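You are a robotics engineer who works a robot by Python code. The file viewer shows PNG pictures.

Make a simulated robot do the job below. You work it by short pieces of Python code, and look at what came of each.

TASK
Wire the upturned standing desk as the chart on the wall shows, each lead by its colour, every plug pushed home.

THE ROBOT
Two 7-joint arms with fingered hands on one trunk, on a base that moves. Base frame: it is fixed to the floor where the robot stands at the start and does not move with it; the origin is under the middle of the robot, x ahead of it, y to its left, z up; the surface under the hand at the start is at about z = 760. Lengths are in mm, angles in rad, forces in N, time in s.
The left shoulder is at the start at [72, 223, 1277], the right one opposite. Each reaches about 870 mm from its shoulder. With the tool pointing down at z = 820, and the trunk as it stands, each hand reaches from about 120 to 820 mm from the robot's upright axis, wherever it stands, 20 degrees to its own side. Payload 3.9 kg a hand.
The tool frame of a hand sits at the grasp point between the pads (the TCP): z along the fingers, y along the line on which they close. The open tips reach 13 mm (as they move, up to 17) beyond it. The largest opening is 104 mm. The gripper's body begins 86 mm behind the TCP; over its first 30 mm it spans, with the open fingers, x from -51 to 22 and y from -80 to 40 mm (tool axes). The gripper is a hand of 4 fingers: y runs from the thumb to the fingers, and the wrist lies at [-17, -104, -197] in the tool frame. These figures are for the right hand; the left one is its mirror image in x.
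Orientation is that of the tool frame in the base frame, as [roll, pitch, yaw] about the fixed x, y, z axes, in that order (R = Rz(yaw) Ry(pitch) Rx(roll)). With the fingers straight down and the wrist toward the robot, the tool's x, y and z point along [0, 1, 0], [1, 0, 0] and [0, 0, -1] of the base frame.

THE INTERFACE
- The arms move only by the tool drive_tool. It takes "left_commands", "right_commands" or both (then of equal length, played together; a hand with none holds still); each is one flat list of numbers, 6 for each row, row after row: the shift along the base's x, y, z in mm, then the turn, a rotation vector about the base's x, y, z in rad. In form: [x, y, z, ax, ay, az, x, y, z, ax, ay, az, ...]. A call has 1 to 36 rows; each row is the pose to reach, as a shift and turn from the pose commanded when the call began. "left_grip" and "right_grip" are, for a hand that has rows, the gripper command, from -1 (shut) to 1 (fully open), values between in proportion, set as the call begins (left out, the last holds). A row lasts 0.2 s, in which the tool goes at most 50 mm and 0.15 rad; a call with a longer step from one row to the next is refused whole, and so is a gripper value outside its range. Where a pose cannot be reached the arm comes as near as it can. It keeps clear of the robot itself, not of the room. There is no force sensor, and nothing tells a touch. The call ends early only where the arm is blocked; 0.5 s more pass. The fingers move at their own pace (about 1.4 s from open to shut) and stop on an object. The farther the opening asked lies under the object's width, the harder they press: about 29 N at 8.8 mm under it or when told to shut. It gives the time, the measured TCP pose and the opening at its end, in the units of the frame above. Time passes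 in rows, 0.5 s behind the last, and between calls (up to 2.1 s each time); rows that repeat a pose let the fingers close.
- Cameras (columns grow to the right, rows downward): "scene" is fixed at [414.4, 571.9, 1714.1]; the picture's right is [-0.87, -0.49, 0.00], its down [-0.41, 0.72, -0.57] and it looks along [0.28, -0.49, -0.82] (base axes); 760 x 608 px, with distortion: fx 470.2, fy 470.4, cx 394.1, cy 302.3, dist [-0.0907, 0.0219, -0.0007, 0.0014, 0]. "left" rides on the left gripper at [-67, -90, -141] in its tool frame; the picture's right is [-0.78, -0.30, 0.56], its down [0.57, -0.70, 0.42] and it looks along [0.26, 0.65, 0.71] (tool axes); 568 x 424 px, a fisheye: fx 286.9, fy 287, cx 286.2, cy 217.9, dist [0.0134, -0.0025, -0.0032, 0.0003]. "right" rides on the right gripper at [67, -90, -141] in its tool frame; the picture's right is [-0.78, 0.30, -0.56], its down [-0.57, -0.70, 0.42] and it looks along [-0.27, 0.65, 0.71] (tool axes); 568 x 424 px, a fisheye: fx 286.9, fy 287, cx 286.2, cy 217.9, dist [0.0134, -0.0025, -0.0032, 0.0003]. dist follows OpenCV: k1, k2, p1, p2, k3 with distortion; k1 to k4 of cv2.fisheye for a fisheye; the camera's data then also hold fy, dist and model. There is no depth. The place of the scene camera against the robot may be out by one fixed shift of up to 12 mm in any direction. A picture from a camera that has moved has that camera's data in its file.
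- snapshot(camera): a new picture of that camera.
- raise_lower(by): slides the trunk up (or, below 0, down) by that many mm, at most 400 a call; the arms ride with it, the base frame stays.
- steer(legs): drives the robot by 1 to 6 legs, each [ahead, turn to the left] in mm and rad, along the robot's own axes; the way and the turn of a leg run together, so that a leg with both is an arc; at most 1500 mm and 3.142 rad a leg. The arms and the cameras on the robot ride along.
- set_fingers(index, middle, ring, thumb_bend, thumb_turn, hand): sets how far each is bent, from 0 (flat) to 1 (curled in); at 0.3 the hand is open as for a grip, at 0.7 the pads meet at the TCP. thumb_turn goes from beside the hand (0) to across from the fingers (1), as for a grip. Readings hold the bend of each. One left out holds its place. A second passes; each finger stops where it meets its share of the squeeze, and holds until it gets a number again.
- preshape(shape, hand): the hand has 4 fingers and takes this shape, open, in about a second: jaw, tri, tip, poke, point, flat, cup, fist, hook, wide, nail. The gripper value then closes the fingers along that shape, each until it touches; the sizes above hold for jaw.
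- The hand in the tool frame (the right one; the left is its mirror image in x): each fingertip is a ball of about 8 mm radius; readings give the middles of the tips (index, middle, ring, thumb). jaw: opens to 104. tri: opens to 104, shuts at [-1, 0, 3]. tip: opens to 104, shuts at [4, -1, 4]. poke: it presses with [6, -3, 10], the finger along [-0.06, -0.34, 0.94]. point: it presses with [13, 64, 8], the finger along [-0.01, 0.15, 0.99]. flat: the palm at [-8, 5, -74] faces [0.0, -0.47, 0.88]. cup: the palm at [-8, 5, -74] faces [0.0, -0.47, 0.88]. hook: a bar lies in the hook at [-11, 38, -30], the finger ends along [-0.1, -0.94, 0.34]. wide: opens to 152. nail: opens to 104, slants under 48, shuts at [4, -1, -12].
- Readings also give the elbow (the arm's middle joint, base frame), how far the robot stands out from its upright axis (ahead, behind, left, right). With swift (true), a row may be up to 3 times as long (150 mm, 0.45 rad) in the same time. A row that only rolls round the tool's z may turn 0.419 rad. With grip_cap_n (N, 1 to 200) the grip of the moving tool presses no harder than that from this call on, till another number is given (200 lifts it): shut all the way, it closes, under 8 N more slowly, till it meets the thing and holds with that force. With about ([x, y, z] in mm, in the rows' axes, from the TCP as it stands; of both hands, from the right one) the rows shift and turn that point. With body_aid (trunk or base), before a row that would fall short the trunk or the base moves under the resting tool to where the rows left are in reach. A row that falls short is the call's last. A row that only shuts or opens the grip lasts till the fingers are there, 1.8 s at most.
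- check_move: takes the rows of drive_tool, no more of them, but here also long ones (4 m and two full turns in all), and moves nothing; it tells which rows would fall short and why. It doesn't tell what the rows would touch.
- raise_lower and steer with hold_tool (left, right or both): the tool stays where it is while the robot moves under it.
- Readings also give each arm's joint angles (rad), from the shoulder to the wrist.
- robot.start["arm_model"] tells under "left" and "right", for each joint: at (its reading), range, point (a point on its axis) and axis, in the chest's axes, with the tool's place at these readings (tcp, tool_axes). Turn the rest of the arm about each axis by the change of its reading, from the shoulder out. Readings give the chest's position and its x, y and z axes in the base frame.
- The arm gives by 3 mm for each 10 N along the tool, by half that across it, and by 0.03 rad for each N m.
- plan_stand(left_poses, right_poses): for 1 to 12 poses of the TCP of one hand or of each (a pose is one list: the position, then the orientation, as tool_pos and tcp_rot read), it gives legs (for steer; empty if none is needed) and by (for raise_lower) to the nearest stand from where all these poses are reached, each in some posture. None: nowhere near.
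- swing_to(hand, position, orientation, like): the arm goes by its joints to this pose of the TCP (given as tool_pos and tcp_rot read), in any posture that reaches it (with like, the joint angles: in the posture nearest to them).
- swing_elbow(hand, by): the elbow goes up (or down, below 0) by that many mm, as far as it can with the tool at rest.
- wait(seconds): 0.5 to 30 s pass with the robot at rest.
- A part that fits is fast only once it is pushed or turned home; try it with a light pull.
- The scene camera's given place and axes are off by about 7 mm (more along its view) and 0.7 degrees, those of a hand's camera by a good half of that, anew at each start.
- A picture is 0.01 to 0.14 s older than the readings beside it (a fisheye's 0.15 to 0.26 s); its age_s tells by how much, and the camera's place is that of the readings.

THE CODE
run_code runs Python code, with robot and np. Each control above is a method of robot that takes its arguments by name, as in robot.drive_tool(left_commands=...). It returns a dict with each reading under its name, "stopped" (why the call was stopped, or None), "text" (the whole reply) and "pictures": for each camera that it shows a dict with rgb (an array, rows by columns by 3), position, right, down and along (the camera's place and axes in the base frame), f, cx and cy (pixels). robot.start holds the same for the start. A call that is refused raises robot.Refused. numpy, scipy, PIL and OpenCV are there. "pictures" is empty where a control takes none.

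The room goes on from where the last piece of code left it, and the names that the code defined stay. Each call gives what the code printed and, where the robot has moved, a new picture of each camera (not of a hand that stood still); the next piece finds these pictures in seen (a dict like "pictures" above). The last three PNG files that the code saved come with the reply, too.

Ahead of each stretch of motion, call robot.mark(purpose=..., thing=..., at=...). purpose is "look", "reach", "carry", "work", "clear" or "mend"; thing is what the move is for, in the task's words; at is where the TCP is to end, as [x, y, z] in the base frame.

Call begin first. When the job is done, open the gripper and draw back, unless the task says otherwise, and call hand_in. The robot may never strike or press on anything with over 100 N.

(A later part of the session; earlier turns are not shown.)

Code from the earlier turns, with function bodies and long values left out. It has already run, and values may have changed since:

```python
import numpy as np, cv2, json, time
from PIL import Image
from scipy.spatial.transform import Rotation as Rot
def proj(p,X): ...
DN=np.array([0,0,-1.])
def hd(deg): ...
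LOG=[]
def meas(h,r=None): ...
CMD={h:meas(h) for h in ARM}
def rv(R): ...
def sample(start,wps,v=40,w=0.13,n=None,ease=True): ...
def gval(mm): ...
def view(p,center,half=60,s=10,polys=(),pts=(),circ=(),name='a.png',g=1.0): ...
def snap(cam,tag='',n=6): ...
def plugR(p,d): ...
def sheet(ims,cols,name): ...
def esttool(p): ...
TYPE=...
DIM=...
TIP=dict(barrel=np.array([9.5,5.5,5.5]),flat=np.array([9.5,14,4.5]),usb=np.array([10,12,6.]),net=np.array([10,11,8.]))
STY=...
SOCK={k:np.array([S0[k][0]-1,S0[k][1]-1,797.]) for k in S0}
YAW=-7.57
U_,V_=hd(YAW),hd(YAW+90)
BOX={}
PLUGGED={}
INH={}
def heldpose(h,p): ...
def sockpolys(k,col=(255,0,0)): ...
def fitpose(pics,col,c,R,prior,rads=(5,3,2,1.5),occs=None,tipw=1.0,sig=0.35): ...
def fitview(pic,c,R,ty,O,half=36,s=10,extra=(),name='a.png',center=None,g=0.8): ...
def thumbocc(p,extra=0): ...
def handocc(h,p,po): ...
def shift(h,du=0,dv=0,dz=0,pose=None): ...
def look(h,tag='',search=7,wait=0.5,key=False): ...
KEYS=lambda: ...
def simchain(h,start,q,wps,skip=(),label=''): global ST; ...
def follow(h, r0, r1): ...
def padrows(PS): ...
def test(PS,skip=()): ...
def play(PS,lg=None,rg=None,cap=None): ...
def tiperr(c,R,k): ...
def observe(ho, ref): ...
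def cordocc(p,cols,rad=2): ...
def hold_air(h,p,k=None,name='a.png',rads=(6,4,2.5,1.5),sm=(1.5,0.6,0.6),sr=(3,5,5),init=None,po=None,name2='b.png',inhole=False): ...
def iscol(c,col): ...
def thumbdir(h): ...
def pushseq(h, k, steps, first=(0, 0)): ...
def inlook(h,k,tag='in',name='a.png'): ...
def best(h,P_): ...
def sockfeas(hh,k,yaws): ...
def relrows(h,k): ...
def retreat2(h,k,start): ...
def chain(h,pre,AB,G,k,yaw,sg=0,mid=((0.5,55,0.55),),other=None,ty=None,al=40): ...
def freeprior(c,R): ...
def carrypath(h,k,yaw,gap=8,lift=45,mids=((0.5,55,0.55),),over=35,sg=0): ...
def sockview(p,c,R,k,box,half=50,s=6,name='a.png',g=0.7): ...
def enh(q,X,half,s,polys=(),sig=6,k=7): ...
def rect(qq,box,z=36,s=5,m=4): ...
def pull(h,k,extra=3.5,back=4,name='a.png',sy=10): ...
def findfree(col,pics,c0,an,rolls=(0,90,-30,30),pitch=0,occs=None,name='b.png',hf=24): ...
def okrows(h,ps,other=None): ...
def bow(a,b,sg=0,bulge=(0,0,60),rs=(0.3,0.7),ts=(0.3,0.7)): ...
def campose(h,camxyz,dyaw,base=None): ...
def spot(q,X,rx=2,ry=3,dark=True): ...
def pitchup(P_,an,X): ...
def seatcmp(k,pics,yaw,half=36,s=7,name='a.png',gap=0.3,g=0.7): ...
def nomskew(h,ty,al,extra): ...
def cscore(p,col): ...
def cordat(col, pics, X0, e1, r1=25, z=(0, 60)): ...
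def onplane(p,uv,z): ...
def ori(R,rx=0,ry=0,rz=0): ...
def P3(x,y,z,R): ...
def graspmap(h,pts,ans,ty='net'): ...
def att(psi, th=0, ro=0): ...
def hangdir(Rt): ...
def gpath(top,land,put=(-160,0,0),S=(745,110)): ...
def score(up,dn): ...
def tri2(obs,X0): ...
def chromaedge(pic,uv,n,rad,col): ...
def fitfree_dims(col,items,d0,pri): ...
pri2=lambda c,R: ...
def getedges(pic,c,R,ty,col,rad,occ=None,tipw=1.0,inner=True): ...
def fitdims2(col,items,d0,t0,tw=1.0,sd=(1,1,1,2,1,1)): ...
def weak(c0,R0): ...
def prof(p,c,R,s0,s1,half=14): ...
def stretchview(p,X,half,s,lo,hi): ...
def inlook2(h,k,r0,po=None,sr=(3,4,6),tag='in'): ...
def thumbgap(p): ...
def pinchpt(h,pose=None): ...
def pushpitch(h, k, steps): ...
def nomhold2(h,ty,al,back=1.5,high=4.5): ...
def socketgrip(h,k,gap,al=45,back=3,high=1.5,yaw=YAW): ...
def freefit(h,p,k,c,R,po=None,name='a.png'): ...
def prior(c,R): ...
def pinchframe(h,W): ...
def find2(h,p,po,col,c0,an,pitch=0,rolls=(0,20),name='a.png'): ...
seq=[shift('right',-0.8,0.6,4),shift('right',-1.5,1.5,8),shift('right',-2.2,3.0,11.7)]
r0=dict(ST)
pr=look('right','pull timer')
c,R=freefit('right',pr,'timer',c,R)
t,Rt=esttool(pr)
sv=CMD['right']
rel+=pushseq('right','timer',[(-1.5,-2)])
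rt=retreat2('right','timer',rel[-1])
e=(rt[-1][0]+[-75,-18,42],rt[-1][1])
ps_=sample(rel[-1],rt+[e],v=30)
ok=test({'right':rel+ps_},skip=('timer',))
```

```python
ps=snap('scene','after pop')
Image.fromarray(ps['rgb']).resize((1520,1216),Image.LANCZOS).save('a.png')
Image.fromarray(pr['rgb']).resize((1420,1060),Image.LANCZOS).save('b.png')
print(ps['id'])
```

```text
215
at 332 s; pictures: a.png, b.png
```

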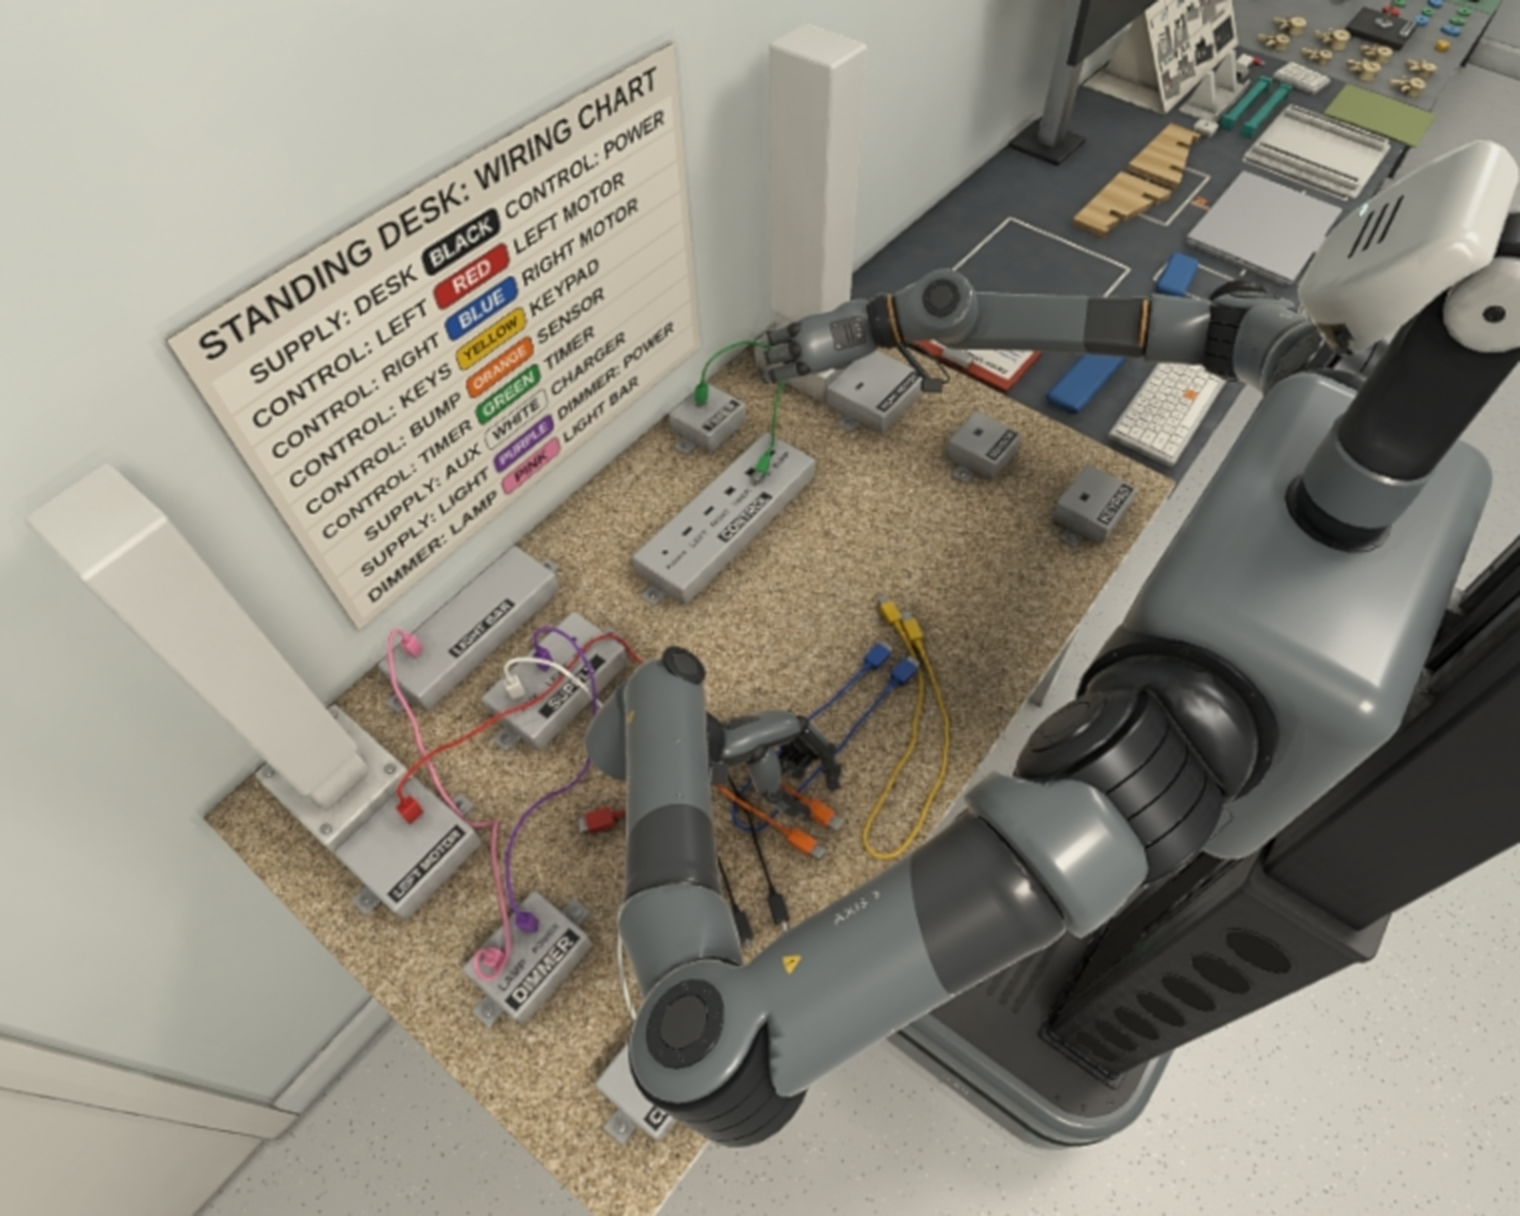

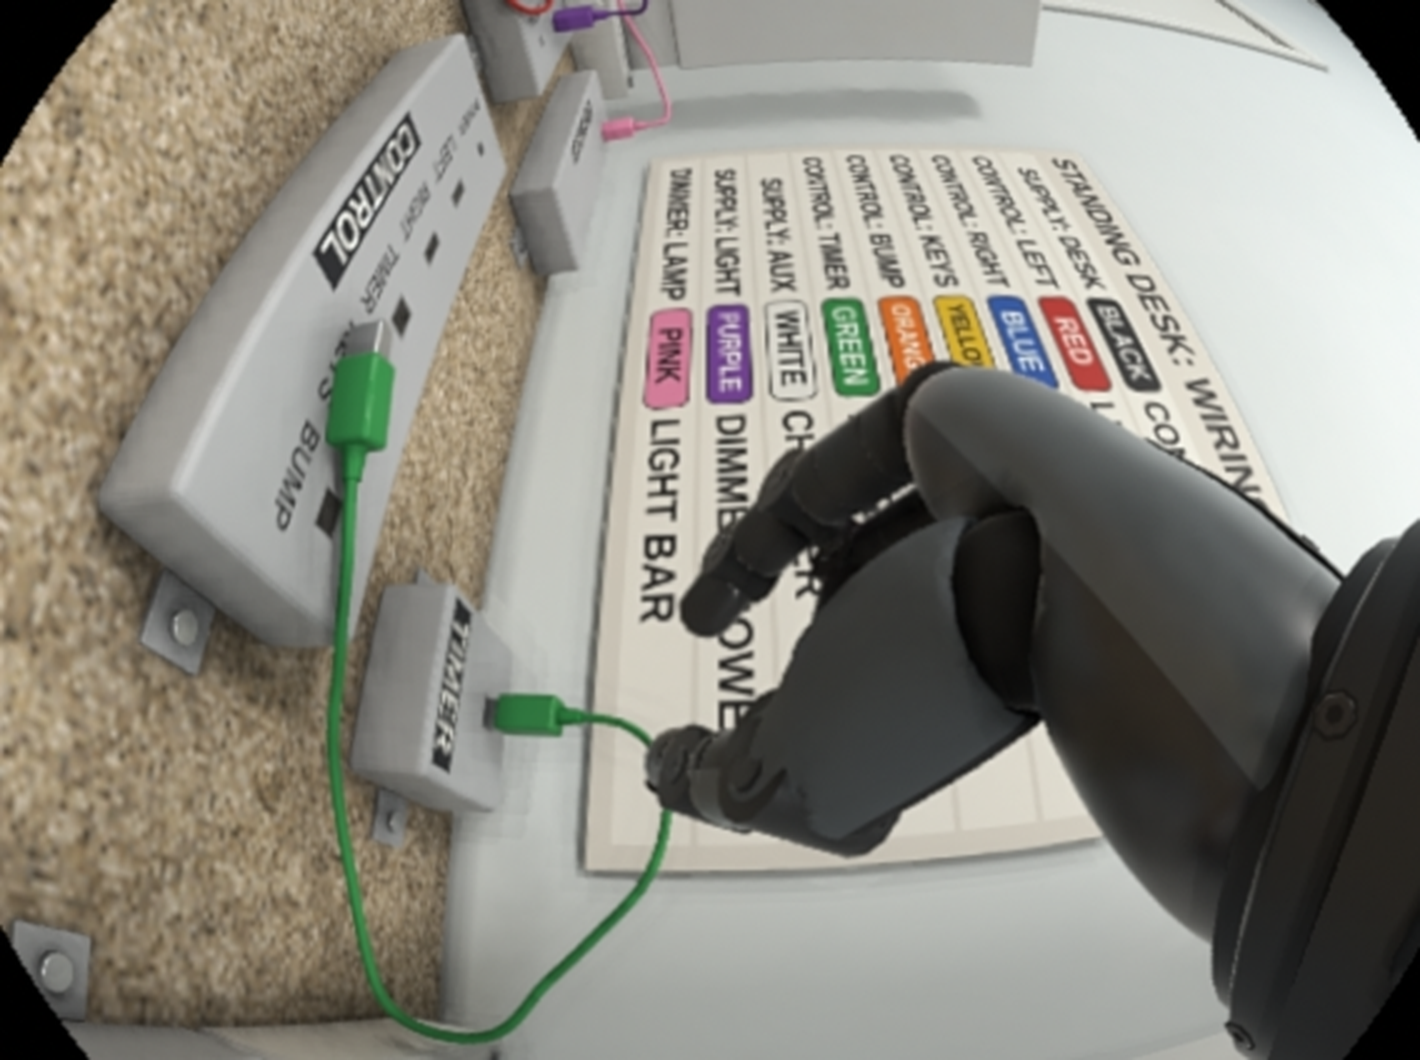

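```python
for p in LOG[196:]:
    h=p['cam']
    s=''
    if h!='scene' and 'cmd' in p:
        s=' meas %s defl %s open %.1f'%(np.round(p['r'][h+'_tool_pos'],1),np.round(np.array(p['r'][h+'_tool_pos'])-p['cmd'][0],1),p['r'][h+'_opening']) if h+'_tool_pos' in p['r'] else ''
    print(p['id'],h,p['tag'],'t',p['r'].get('time'),s)
print(list(ST.keys()))
```

```text
196 right at greenS t 301.3  meas [743.4  18.8 798.4] defl [0.9 0.6 0.4] open 28.9
197 left at orange1 t 301.3  meas [575.5 218.6 793.5] defl [0.3 0.8 0.1] open 27.8
198 right closed greenS t 303.9  meas [744.4  18.8 769. ] defl [ 1.7  0.3 -1. ] open 12.0
199 left observe t 303.9 
200 right at greenS t 309.3  meas [741.5  26.7 787.9] defl [ 1.6  0.7 -0. ] open 26.6
201 left observe t 309.3 
202 right closed greenS t 311.9  meas [737.2  24.3 773.8] defl [-0.5  0.6  3.8] open 6.0
203 left observe t 311.9 
204 right over timer t 316.2  meas [ 989.8 -205.1  836.2] defl [ 0.3  1.8 -1.2] open 6.2
205 right at timer t 317.6  meas [ 989.  -207.3  830.5] defl [ 0.8  1.3 -0.3] open 6.2
206 right in timer t 319.3  meas [ 987.3 -207.5  823.4] defl [-0.1  0.9  1. ] open 3.8
207 right in timer t 320.7  meas [ 986.9 -208.3  820.2] defl [-1.   2.6  2.9] open 3.7
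208 right in timer t 321.8  meas [ 989.8 -207.3  818.1] defl [0.8 4.7 5.8] open 4.0
209 right in timer t 323.0  meas [ 988.  -207.2  818.1] defl [-0.4  1.7  5.8] open 4.0
210 right in timer t 324.2  meas [ 988.6 -207.9  818.2] defl [0.  4.9 7.8] open 3.8
211 right in timer t 325.3  meas [ 987.9 -208.9  819. ] defl [0.6 3.7 1.6] open 3.6
212 right in timer t 326.7  meas [ 988.7 -209.5  815.3] defl [-0.4  4.7  7.4] open 3.8
213 right pull timer t 328.1  meas [ 988.1 -210.1  819.2] defl [ 0.8  0.8 -0.4] open 3.6
214 right after timer t 331.6  meas [ 875.6 -221.7  906.8] defl [0.8 1.2 0.4] open 25.6
215 scene after pop t 331.6 
['stopped', 'text', 'time', 'left_tool_pos', 'left_tcp_rot', 'left_opening', 'left_shape', 'left_bend', 'left_fingertips', 'left_joint angles', 'left_elbow', 'right_tool_pos', 'right_tcp_rot', 'right_opening', 'right_shape', 'right_bend', 'right_fingertips', 'right_joint angles', 'right_elbow', 'trunk travel left (down, up)', 'robot x, y, heading', 'stands out', 'chest position', 'chest axes']
at 332 s; pictures: none, as the robot has not moved
```

```python
for p in LOG[150:196]:
    h=p['cam']; s=''
    if h!='scene' and 'cmd' in p:
        s=' meas %s defl %s open %.1f'%(np.round(p['r'][h+'_tool_pos'],1),np.round(np.array(p['r'][h+'_tool_pos'])-p['cmd'][0],1),p['r'][h+'_opening'])
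    print(p['id'],h,p['tag'],'t',p['r'].get('time'),s)
sheet([cv2.resize(LOG[i]['rgb'],(852,636),interpolation=cv2.INTER_CUBIC) for i in (202,204,213,214)],2,'a.png')
```

```text
150 right observe t 229.8 
151 scene lift t 232.4 
152 right observe t 232.4 
153 scene lift t 240.7 
154 right observe t 240.7 
155 left lay green t 253.0  meas [ 707.2 -204.2  784.4] defl [ 0.   0.1 -1.2] open 3.0
156 scene lay t 253.0 
157 right observe t 253.0 
158 left put green t 256.1  meas [ 706.4 -204.2  778.3] defl [-0.8  0.1  0.7] open 28.0
159 right observe t 256.1 
160 right observer t 256.1  meas [ 827.2 -315.7  941. ] defl [-0.2 -0.6  1.3] open 28.0
161 left closed greenF t 259.6  meas [ 708.2 -202.8  772.5] defl [-2.  -0.4  4.1] open 3.4
162 right observe t 259.6 
163 left lift greenF t 261.2  meas [ 711.7 -200.1  810.5] defl [-0.5  0.3  0.1] open 2.8
164 right observer t 261.2  meas [ 827.9 -314.6  940.5] defl [0.5 0.5 0.8] open 28.0
165 left over c_timer t 265.3  meas [866.8 -91.4 835.7] defl [ 0.5 -0.6  0.6] open 2.8
166 right observer t 265.3  meas [ 827.8 -314.4  940.5] defl [0.4 0.7 0.8] open 28.0
167 left at c_timer t 267.3  meas [865.4 -90.8 828.9] defl [0.1 1.2 0.5] open 2.8
168 right observe t 267.3 
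169 left in c_timer t 269.2  meas [864.  -92.7 820.6] defl [-1.1 -1.6  2.1] open 2.5
170 right observe t 269.2 
171 left in c_timer t 270.8  meas [864.2 -91.7 817.3] defl [-1.7 -2.8  4.8] open 2.1
172 right observe t 270.8 
173 left in c_timer t 272.3  meas [863.3 -92.3 813.4] defl [-2.8 -3.2  5.4] open 1.8
174 right observe t 272.3 
175 left regrip c_timer t 274.6  meas [872.  -91.9 824.7] defl [1.2 0.8 1.3] open 26.2
176 right observe t 274.6 
177 left closed c_timer t 276.2  meas [869.9 -92.4 822.2] defl [-1.2  1.6 -0. ] open 7.1
178 left in c_timer t 278.1  meas [870.3 -93.2 818.6] defl [-2.9 -1.3  6.4] open 5.9
179 right observe t 278.1 
180 left in c_timer t 279.2  meas [868.9 -92.  818.5] defl [-0.3 -3.   3.8] open 5.8
181 right observe t 279.2 
182 left pull c_timer t 280.6  meas [868.2 -92.2 820.6] defl [ 0.1 -0.3 -2. ] open 5.3
183 right observe t 280.6 
184 left in c_timer t 281.8  meas [868.5 -90.  821.4] defl [-0.3 -2.9  0.8] open 5.3
185 right observe t 281.8 
186 left in c_timer t 286.8  meas [868.  -90.4 818.6] defl [-1.4 -4.1  6. ] open 5.3
187 left in c_timer t 288.3  meas [868.1 -92.3 817.9] defl [ 0.3 -3.6  0.8] open 4.5
188 left in c_timer t 289.9  meas [867.2 -93.  819.5] defl [-1.4 -2.6  6.9] open 1.1
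189 left in c_timer t 291.3  meas [868.2 -94.6 818.4] defl [-1.8 -3.7 10.8] open 0.7
190 left pull c_timer t 293.1  meas [867.7 -92.6 818.6] defl [ 1.4  0.3 -3.5] open 0.6
191 scene now t 293.1 
192 right observe t 293.1 
193 left after c_timer t 295.9  meas [827.8 -89.8 867.4] defl [-0.4 -0.   0.2] open 27.8
194 right observer t 295.9  meas [ 826.1 -315.3  941.5] defl [-1.3 -0.2  1.8] open 28.0
195 scene now t 295.9
at 332 s; pictures: a.png
```

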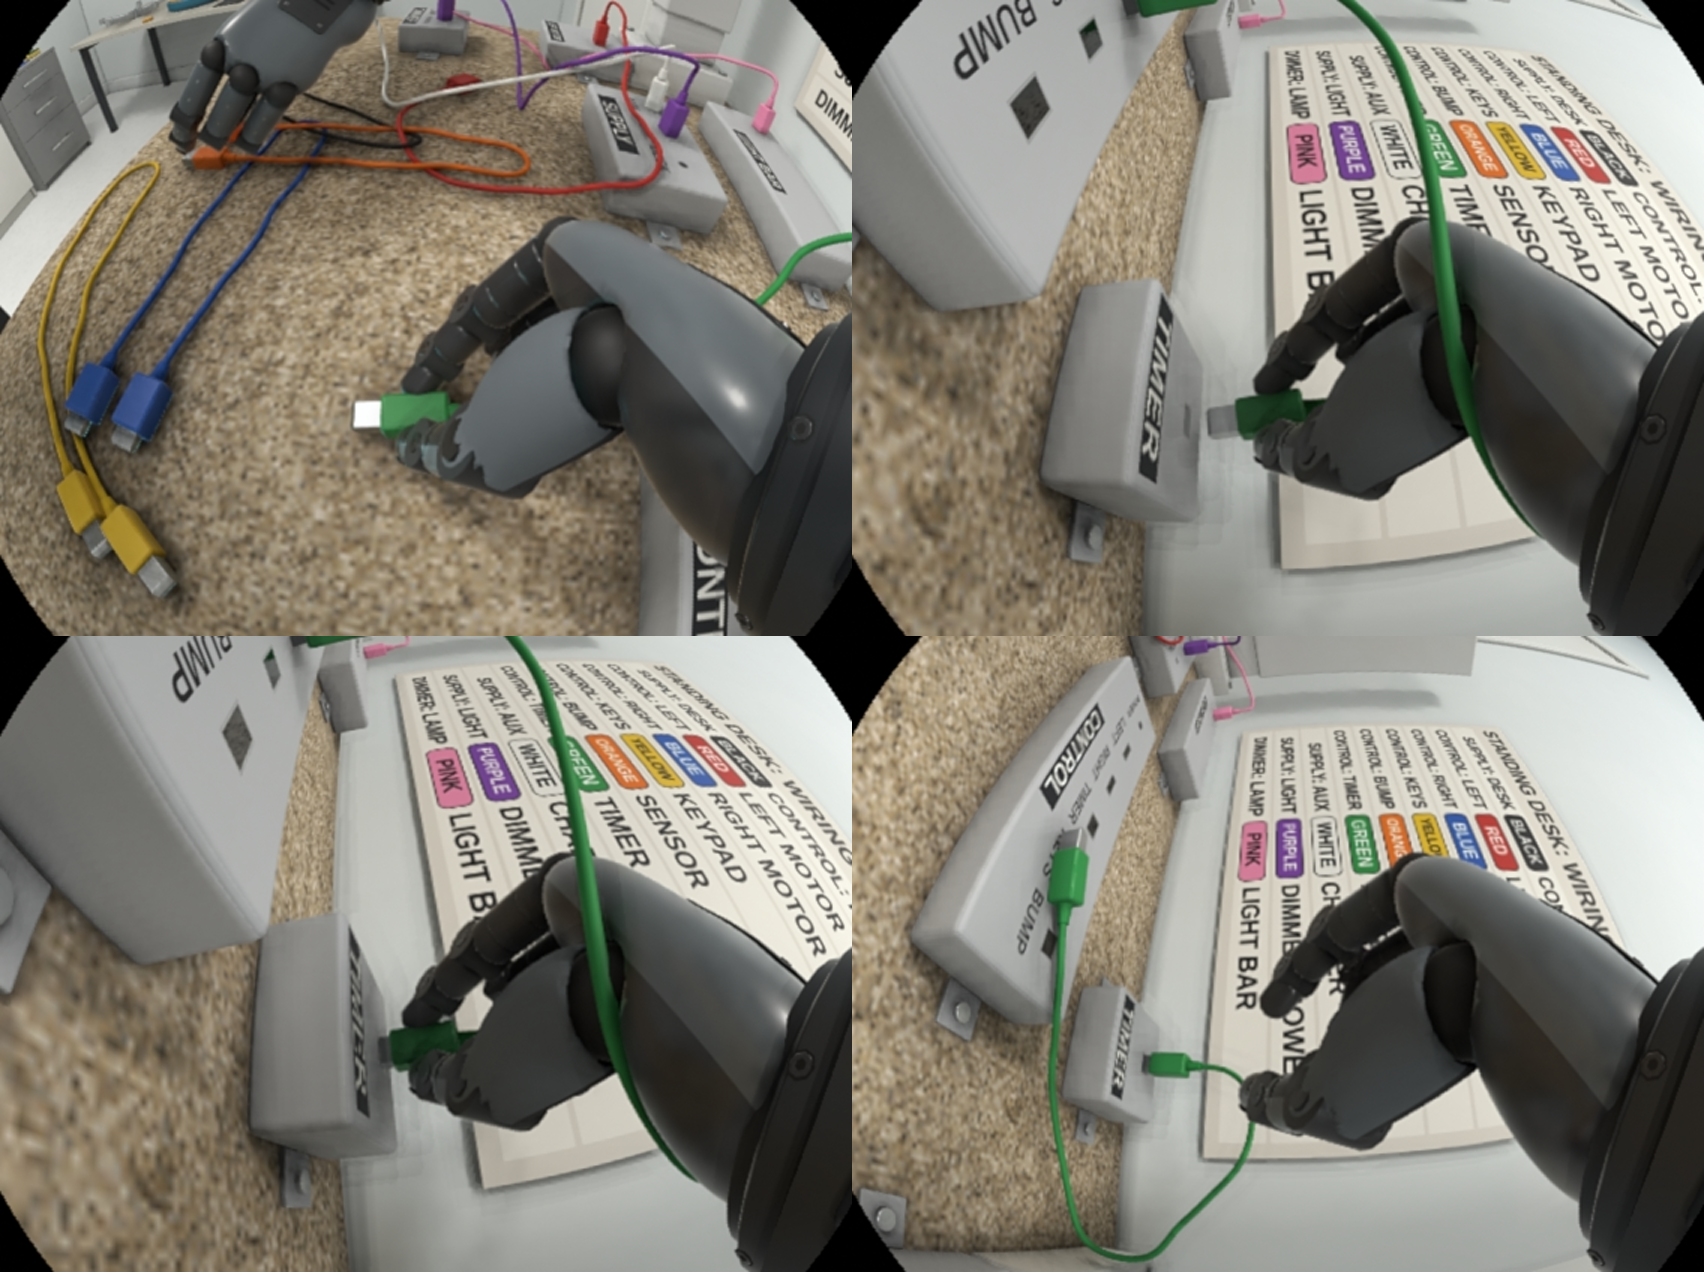

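```python
def z(i,uv,half=30,s=12,g=0.8): return view(LOG[i],np.array(uv),half,s,name=None,g=g)[0]
ims=[z(202,(98,380),g=0.7),z(202,(70,280),g=0.7),z(202,(255,276)),z(214,(148,150)),z(204,(120,70)),z(213,(262,275),g=0.6)]
sheet(ims,3,'a.png')
```

```text
at 332 s; pictures: none, as the robot has not moved
```

View a.png

```text
The path a.png is not an absolute path, it should start with `/`. Maybe you meant /a.png?
```

```python
import os
print(os.getcwd(),[ (i.shape) for i in ims])
sheet([cv2.resize(i,(560,560),interpolation=cv2.INTER_AREA) for i in ims],3,'b.png')
```

```text
/workdir/runs/start0 [(720, 720, 3), (720, 720, 3), (720, 720, 3), (720, 720, 3), (720, 720, 3), (720, 720, 3)]
at 332 s; pictures: b.png
```

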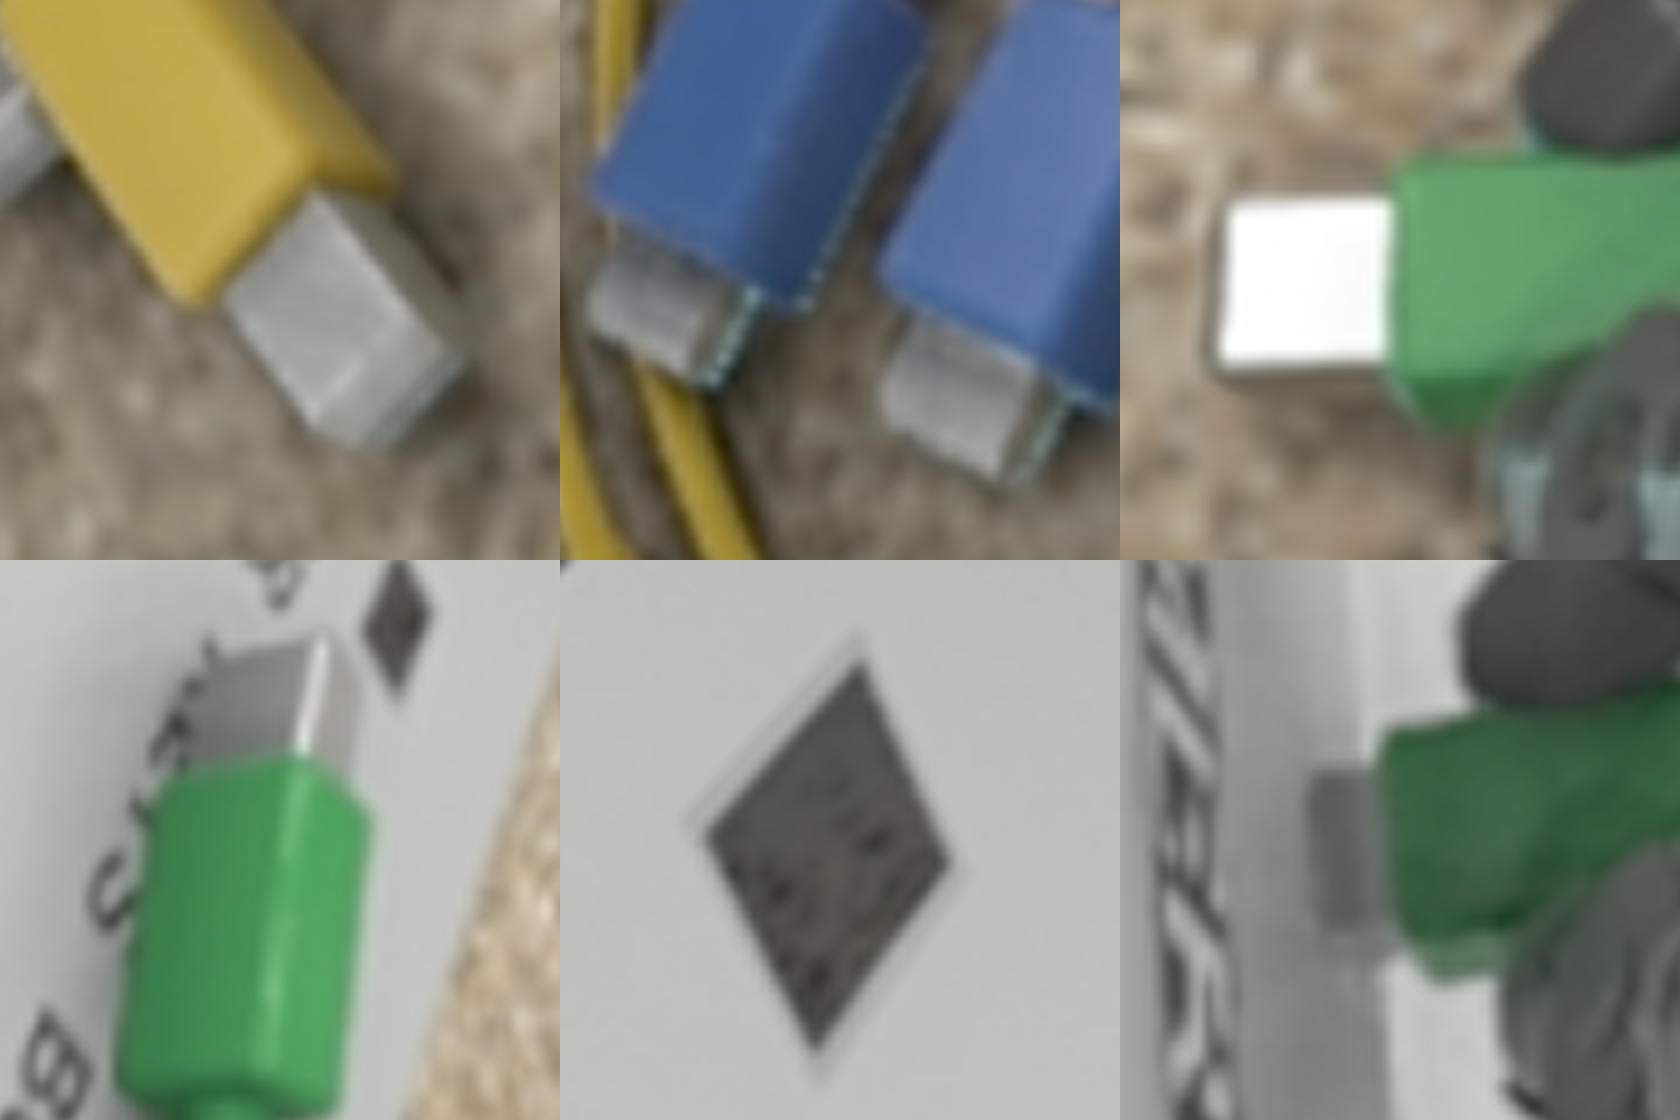

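```python
for p in LOG[:150]:
    h=p['cam']
    if h!='scene' and 'cmd' in p and any(w in p['tag'] for w in ('in ','at ','pull','push','seat','over')) and not any(w in p['tag'] for w in ('pink','white','purple','red','green','orange')):
        r=p['r']; Rm=Rot.from_euler('xyz',r[h+'_tcp_rot']).as_matrix() if 'Rot' in globals() else None
        print(p['id'],h,p['tag'],'t',r.get('time'),'z %.1f'%r[h+'_tool_pos'][2],'defl',np.round(np.array(r[h+'_tool_pos'])-p['cmd'][0],1),'open %.1f'%r[h+'_opening'],'toolz',p['cmd'][1][:,2].round(2))
```

```text
18 left over d_lamp t 19.9 z 839.4 defl [ 0.4  0.4 -0.1] open 9.8 toolz [ 0.8   0.14 -0.58]
21 left over d_lamp t 23.5 z 838.0 defl [ 1.  -0.7 -1.5] open 9.8 toolz [ 0.8   0.14 -0.58]
22 left at d_lamp t 24.9 z 828.6 defl [-0.7 -0.2 -0.7] open 9.8 toolz [ 0.8   0.18 -0.57]
24 left in d_lamp t 26.9 z 824.5 defl [-0.2  0.3  0.9] open 8.3 toolz [ 0.8   0.18 -0.57]
27 left in d_lamp t 28.4 z 820.2 defl [-0.8 -1.9  2.6] open 8.2 toolz [ 0.8   0.18 -0.57]
29 left in d_lamp t 30.6 z 816.2 defl [-1.  -0.2  4.5] open 8.2 toolz [ 0.82  0.13 -0.55]
31 left pull d_lamp t 32.1 z 818.2 defl [-0.   0.4 -1. ] open 9.3 toolz [ 0.82  0.13 -0.55]
36 left over lightbar t 45.3 z 835.9 defl [-1.2  0.  -0.2] open 12.5 toolz [ 0.83 -0.06 -0.55]
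37 left at lightbar t 47.2 z 827.3 defl [-0.5  0.5 -1.2] open 12.1 toolz [ 0.86  0.   -0.5 ]
41 left in lightbar t 50.1 z 821.4 defl [-1.4 -2.5 -0.6] open 10.5 toolz [ 0.84 -0.02 -0.54]
42 left in lightbar t 51.5 z 820.2 defl [-0.2 -1.7  4.1] open 9.9 toolz [ 0.83 -0.05 -0.56]
43 left in lightbar t 53.2 z 815.2 defl [-1.1 -1.9  5.6] open 10.0 toolz [ 0.83 -0.08 -0.56]
44 left in lightbar t 54.4 z 814.9 defl [-0.8 -1.8  7.8] open 9.9 toolz [ 0.83 -0.08 -0.56]
45 left pull lightbar t 55.8 z 817.4 defl [ 0.6 -1.2  0.2] open 9.7 toolz [ 0.83 -0.08 -0.56]
51 left over lmotor t 71.7 z 833.9 defl [0.5 0.4 0.4] open 10.2 toolz [ 0.68 -0.34 -0.64]
54 left over lmotor t 74.8 z 834.0 defl [0.5 0.3 0.5] open 15.8 toolz [ 0.68 -0.34 -0.64]
56 left at lmotor t 81.3 z 829.5 defl [-0.7  0.6 -1.4] open 16.1 toolz [ 0.79 -0.13 -0.6 ]
58 left in lmotor t 83.0 z 826.3 defl [0.1 1.8 0.8] open 16.1 toolz [ 0.81 -0.12 -0.57]
59 left in lmotor t 84.3 z 827.6 defl [-0.1  0.9 -0.4] open 16.1 toolz [ 0.81 -0.14 -0.57]
61 left in lmotor t 86.6 z 825.8 defl [-0.1  1.8  3.9] open 16.1 toolz [ 0.82 -0.18 -0.55]
62 left in lmotor t 88.5 z 814.5 defl [-0.7  0.6  1.6] open 13.2 toolz [ 0.82 -0.18 -0.55]
71 left pull lmotor t 98.0 z 822.1 defl [1.1 1.1 1. ] open 15.3 toolz [ 0.82 -0.18 -0.55]
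72 left pull lmotor t 99.1 z 822.4 defl [ 1.4  1.2 -0.9] open 15.2 toolz [ 0.82 -0.18 -0.55]
84 right over s_light t 131.2 z 831.7 defl [0.8 0.1 0.9] open 9.8 toolz [ 0.8   0.04 -0.6 ]
86 right at s_light t 132.8 z 826.6 defl [ 0.8 -0.3  0.4] open 9.6 toolz [ 0.86 -0.06 -0.5 ]
88 right at s_light t 132.8 z 826.6 defl [ 0.8 -0.3  0.4] open 9.6 toolz [ 0.86 -0.06 -0.5 ]
90 right at s_light t 134.3 z 823.3 defl [ 0.9  1.4 -1.2] open 9.5 toolz [ 0.8  -0.02 -0.59]
92 right in s_light t 136.1 z 818.3 defl [ 0.   2.2 -0.3] open 7.9 toolz [ 0.8   0.01 -0.6 ]
95 right in s_light t 138.2 z 816.1 defl [-0.8  3.8  4.3] open 7.8 toolz [ 0.77  0.1  -0.63]
96 right in s_light t 139.8 z 809.8 defl [-2.   4.2  5.1] open 6.6 toolz [ 0.77  0.12 -0.63]
97 right in s_light t 141.2 z 808.0 defl [-0.9  3.9  7.7] open 6.4 toolz [ 0.76  0.15 -0.64]
98 right pull s_light t 142.7 z 809.6 defl [ 0.4  2.5 -1.8] open 5.7 toolz [ 0.75  0.11 -0.65]
101 left over s_aux t 147.7 z 832.5 defl [-0.8  1.6  0.3] open 6.4 toolz [ 0.71 -0.39 -0.59]
102 left at s_aux t 149.3 z 826.1 defl [1.2 0.7 0.2] open 6.5 toolz [ 0.7  -0.39 -0.6 ]
104 left at s_aux t 150.6 z 825.3 defl [0.1 0.4 0.1] open 6.5 toolz [ 0.67 -0.41 -0.61]
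106 left in s_aux t 152.7 z 818.9 defl [-1.6 -2.1  4.5] open 3.2 toolz [ 0.65 -0.46 -0.6 ]
107 left in s_aux t 154.8 z 809.3 defl [-2.8 -1.7  5.4] open 2.9 toolz [ 0.63 -0.5  -0.6 ]
108 left in s_aux t 155.9 z 809.4 defl [-3.8 -1.1  8. ] open 2.9 toolz [ 0.63 -0.5  -0.6 ]
110 left pull s_aux t 157.5 z 812.4 defl [-1.9 -0.4 -0.7] open 0.8 toolz [ 0.65 -0.46 -0.6 ]
116 left over charger t 177.7 z 828.5 defl [-0.9  1.6 -0.9] open 3.7 toolz [ 0.78 -0.39 -0.49]
117 left at charger t 179.6 z 827.0 defl [-1.   1.   1.2] open 2.0 toolz [ 0.69 -0.46 -0.55]
119 left at charger t 181.0 z 824.4 defl [-1.4  0.7  0.6] open 2.0 toolz [ 0.7  -0.45 -0.56]
120 left in charger t 182.7 z 819.5 defl [-0.8 -0.6  2.8] open 1.2 toolz [ 0.69 -0.48 -0.55]
121 left in charger t 184.6 z 809.9 defl [-2.5 -1.7  5.8] open 1.1 toolz [ 0.67 -0.5  -0.55]
122 left in charger t 185.7 z 809.5 defl [-3.1 -1.2  8. ] open 1.4 toolz [ 0.67 -0.5  -0.55]
123 left pull charger t 187.3 z 813.9 defl [-0.1 -0.4  1.1] open 1.4 toolz [ 0.69 -0.47 -0.55]
127 left over d_power t 202.9 z 833.2 defl [-0.5  0.2  0.7] open 6.2 toolz [ 0.53  0.53 -0.67]
129 left at d_power t 204.9 z 827.3 defl [-1.   0.4  1.9] open 6.2 toolz [ 0.71  0.33 -0.62]
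132 left at d_power t 208.7 z 827.2 defl [-0.9  0.6  1.8] open 5.4 toolz [ 0.71  0.33 -0.62]
134 left at d_power t 209.8 z 824.5 defl [ 0.2 -0.1  2.1] open 5.1 toolz [ 0.7   0.35 -0.62]
136 left in d_power t 211.4 z 819.0 defl [-0.9 -0.9  4.1] open 5.1 toolz [ 0.71  0.34 -0.62]
138 left in d_power t 213.4 z 810.4 defl [-0.5 -3.8  7.4] open 4.1 toolz [ 0.64  0.3  -0.71]
140 left in d_power t 214.4 z 809.5 defl [-0.9 -2.8  8.7] open 4.0 toolz [ 0.64  0.3  -0.71]
141 left pull d_power t 216.2 z 811.4 defl [ 0.4 -0.  -2.6] open 2.5 toolz [ 0.62  0.33 -0.71]
at 332 s; pictures: none, as the robot has not moved
```

```python
def deskortho(p,X,half=12,s=20,z=None,g=0.8):
    a=np.arange(half,-half,-1/s); A,B=np.meshgrid(a,a,indexing='ij')
    P_=np.asarray(X)+A[...,None]*U_+B[...,None]*V_
    uv=proj(p,P_).astype(np.float32); im=cv2.remap(((p['rgb']/255.)**g*255).astype(np.uint8),uv[...,0],uv[...,1],cv2.INTER_CUBIC).copy()
    for t in range(-10,11,2):
        q=int((half-t)*s); cv2.line(im,(q,0),(q,8 if t else 16),(255,0,0),1); cv2.line(im,(0,q),(8 if t else 16,q),(255,0,0),1)
    return im
ims=[]
for i,k in [(204,'c_bump'),(213,'c_bump'),(204,'c_keys'),(214,'c_timer'),(165,'c_timer'),(164,'timer'),(164,'c_timer'),(165,'c_right'),(165,'c_left')]:
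    im=deskortho(LOG[i],SOCK[k]); cv2.putText(im,'%d %s'%(i,k),(20,460),0,0.7,(255,0,0),2); ims.append(im)
sheet(ims,3,'b.png')
```

```text
at 332 s; pictures: b.png
```

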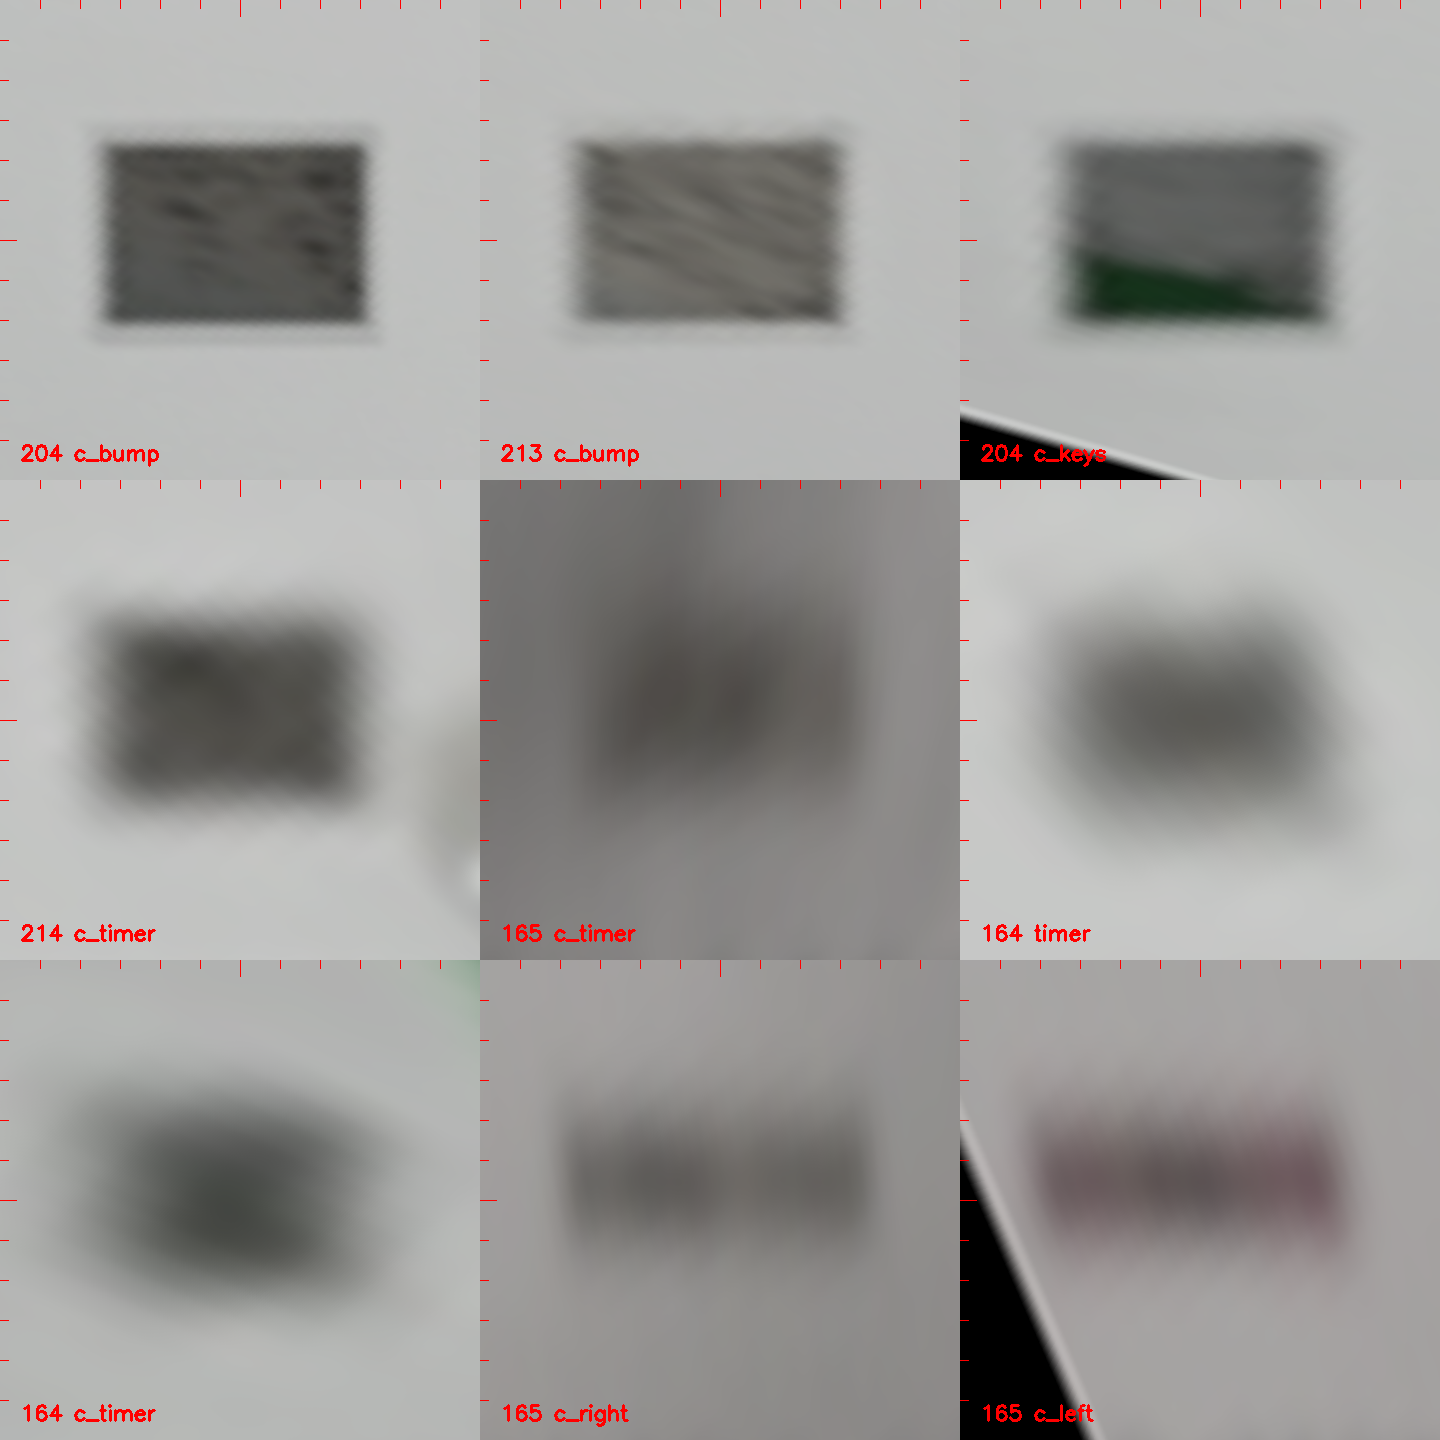

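```python
def refit(p,k,col,d0=7.5,po=None):
    ty=TYPE[col]; R0=plugR(DN,hd(YAW)); c0=SOCK[k]+[0,0,TIP[ty][0]-d0+DIM[ty][0]/2]
    def prior(c,R):
        q=c+R[:,0]*(SOCK[k][2]-c[2])/R[2,0]; return np.r_[(q-SOCK[k])[:2]/0.5,rv(R0.T@R)/np.radians([5,6,15])]
    P=[p]+([po] if po is not None else []); oc=[thumbocc(p)]+([handocc(p['cam'],p,po)] if po is not None else [])
    (c,R),inf=fitpose(P,col,c0,R0,prior,rads=(5,3,2,1.5),occs=oc,tipw=0.3)
    e,ln,yw=tiperr(c,R,k); d=np.array(p['r'][p['cam']+'_tool_pos'])-p['cmd'][0]; z=p['cmd'][1][:,2]
    F=np.linalg.solve(0.15*np.eye(3)+0.15*np.outer(z,z),d)
    print(p['id'],'depth %.2f'%-e[2],'off',e[:2].round(1),'lean',ln.round(1),'yaw %.1f'%yw,'F(u,v,z)',np.round([F@U_,F@V_,F[2]]),'res %.2f'%inf['res'],inf['n'])
    return c,R,inf
ims=[]
for i,d0 in [(206,3.7),(207,6),(208,7.3),(209,7.5),(210,7.5),(211,7.5),(212,7.5),(213,7.5)]:
    c,R,inf=refit(LOG[i],'timer','green',d0); ims.append(view(LOG[i],SOCK['timer']+[0,0,14],32,7,name=None,g=0.65)[0])
for i,j,d0 in [(169,170,4),(171,172,6),(173,174,7),(178,179,7.5),(180,181,7.5),(182,183,7.5),(184,185,7.5),(186,None,7.5),(187,None,7.5),(188,None,7.5),(189,None,7.5),(190,192,7.5)]:
    c,R,inf=refit(LOG[i],'c_timer','green',d0,None if j is None else LOG[j])
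    if i>=184 or i in (178,180): ims.append(view(LOG[i],SOCK['c_timer']+[0,0,14],32,7,name=None,g=0.65)[0])
sheet(ims,4,'b.png')
```

```text
206 depth 3.33 off [-0.   0.1] lean [ 1.7 -2.3] yaw 4.9 F(u,v,z) [1. 6. 5.] res 0.20 [57]
207 depth 6.05 off [0.1 0.1] lean [ 2.  -0.5] yaw 6.0 F(u,v,z) [-2. 17. 14.] res 0.16 [54]
208 depth 6.92 off [-0.  -0.1] lean [ 0.6 -2.2] yaw 6.0 F(u,v,z) [ 9. 33. 33.] res 0.13 [43]
209 depth 7.33 off [-0.2 -0.3] lean [-0.6 -4.6] yaw 5.6 F(u,v,z) [ 6. 13. 30.] res 0.18 [44]
210 depth 7.29 off [-0.2 -0.1] lean [-0.  -3.4] yaw 5.0 F(u,v,z) [ 9. 34. 41.] res 0.17 [45]
211 depth 7.25 off [0.1 0.3] lean [2.  1.1] yaw 5.8 F(u,v,z) [ 2. 25.  9.] res 0.15 [46]
212 depth 8.01 off [-0.3 -0.2] lean [-1.2 -2.5] yaw 5.3 F(u,v,z) [ 6. 32. 39.] res 0.20 [40]
213 depth 7.39 off [0.1 0.2] lean [2.  1.1] yaw 5.4 F(u,v,z) [ 2.  6. -1.] res 0.18 [50]
169 depth 3.64 off [0.  0.3] lean [-0.4  5.9] yaw -10.0 F(u,v,z) [ -1. -12.  10.] res 0.26 [43, 3]
171 depth 6.22 off [-0.2  0.5] lean [-2.4  3.9] yaw -5.2 F(u,v,z) [  1. -21.  23.] res 0.42 [39, 1]
173 depth 7.10 off [-0.1  0.1] lean [-0.3  3.3] yaw -3.0 F(u,v,z) [ -4. -24.  22.] res 0.15 [30]
178 depth 7.48 off [-0.6  0.1] lean [-3.9  4.2] yaw -7.1 F(u,v,z) [ -3. -14.  28.] res 0.29 [39, 2]
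180 depth 8.00 off [-1.1  0.5] lean [-7.6  5.7] yaw -5.8 F(u,v,z) [  6. -21.  20.] res 0.26 [45, 2]
182 depth 7.14 off [-0.3  0.6] lean [-2.6  6.2] yaw -6.8 F(u,v,z) [ -3.  -2. -10.] res 0.19 [43, 2]
184 depth 7.20 off [-0.4  0. ] lean [-3.2  1.7] yaw -6.2 F(u,v,z) [  1. -19.   5.] res 0.25 [46, 2]
186 depth 6.93 off [-0.2 -0.3] lean [-0.4  1.1] yaw -8.1 F(u,v,z) [  5. -30.  30.] res 0.19 [44]
187 depth 7.13 off [-0.1 -0. ] lean [-0.8  2.2] yaw -2.2 F(u,v,z) [  6. -23.   5.] res 0.15 [34]
188 depth 7.43 off [-0.3 -0.2] lean [-2.5  1. ] yaw -2.8 F(u,v,z) [  7. -17.  33.] res 0.26 [38]
189 depth 7.70 off [-0.1 -0.1] lean [-0.5  1. ] yaw -1.8 F(u,v,z) [ 12. -24.  52.] res 0.17 [36]
190 depth 8.15 off [-0.8 -0.4] lean [-4.  -0.5] yaw -2.2 F(u,v,z) [  1.   3. -15.] res 0.13 [35, 4]
at 332 s; pictures: b.png
```

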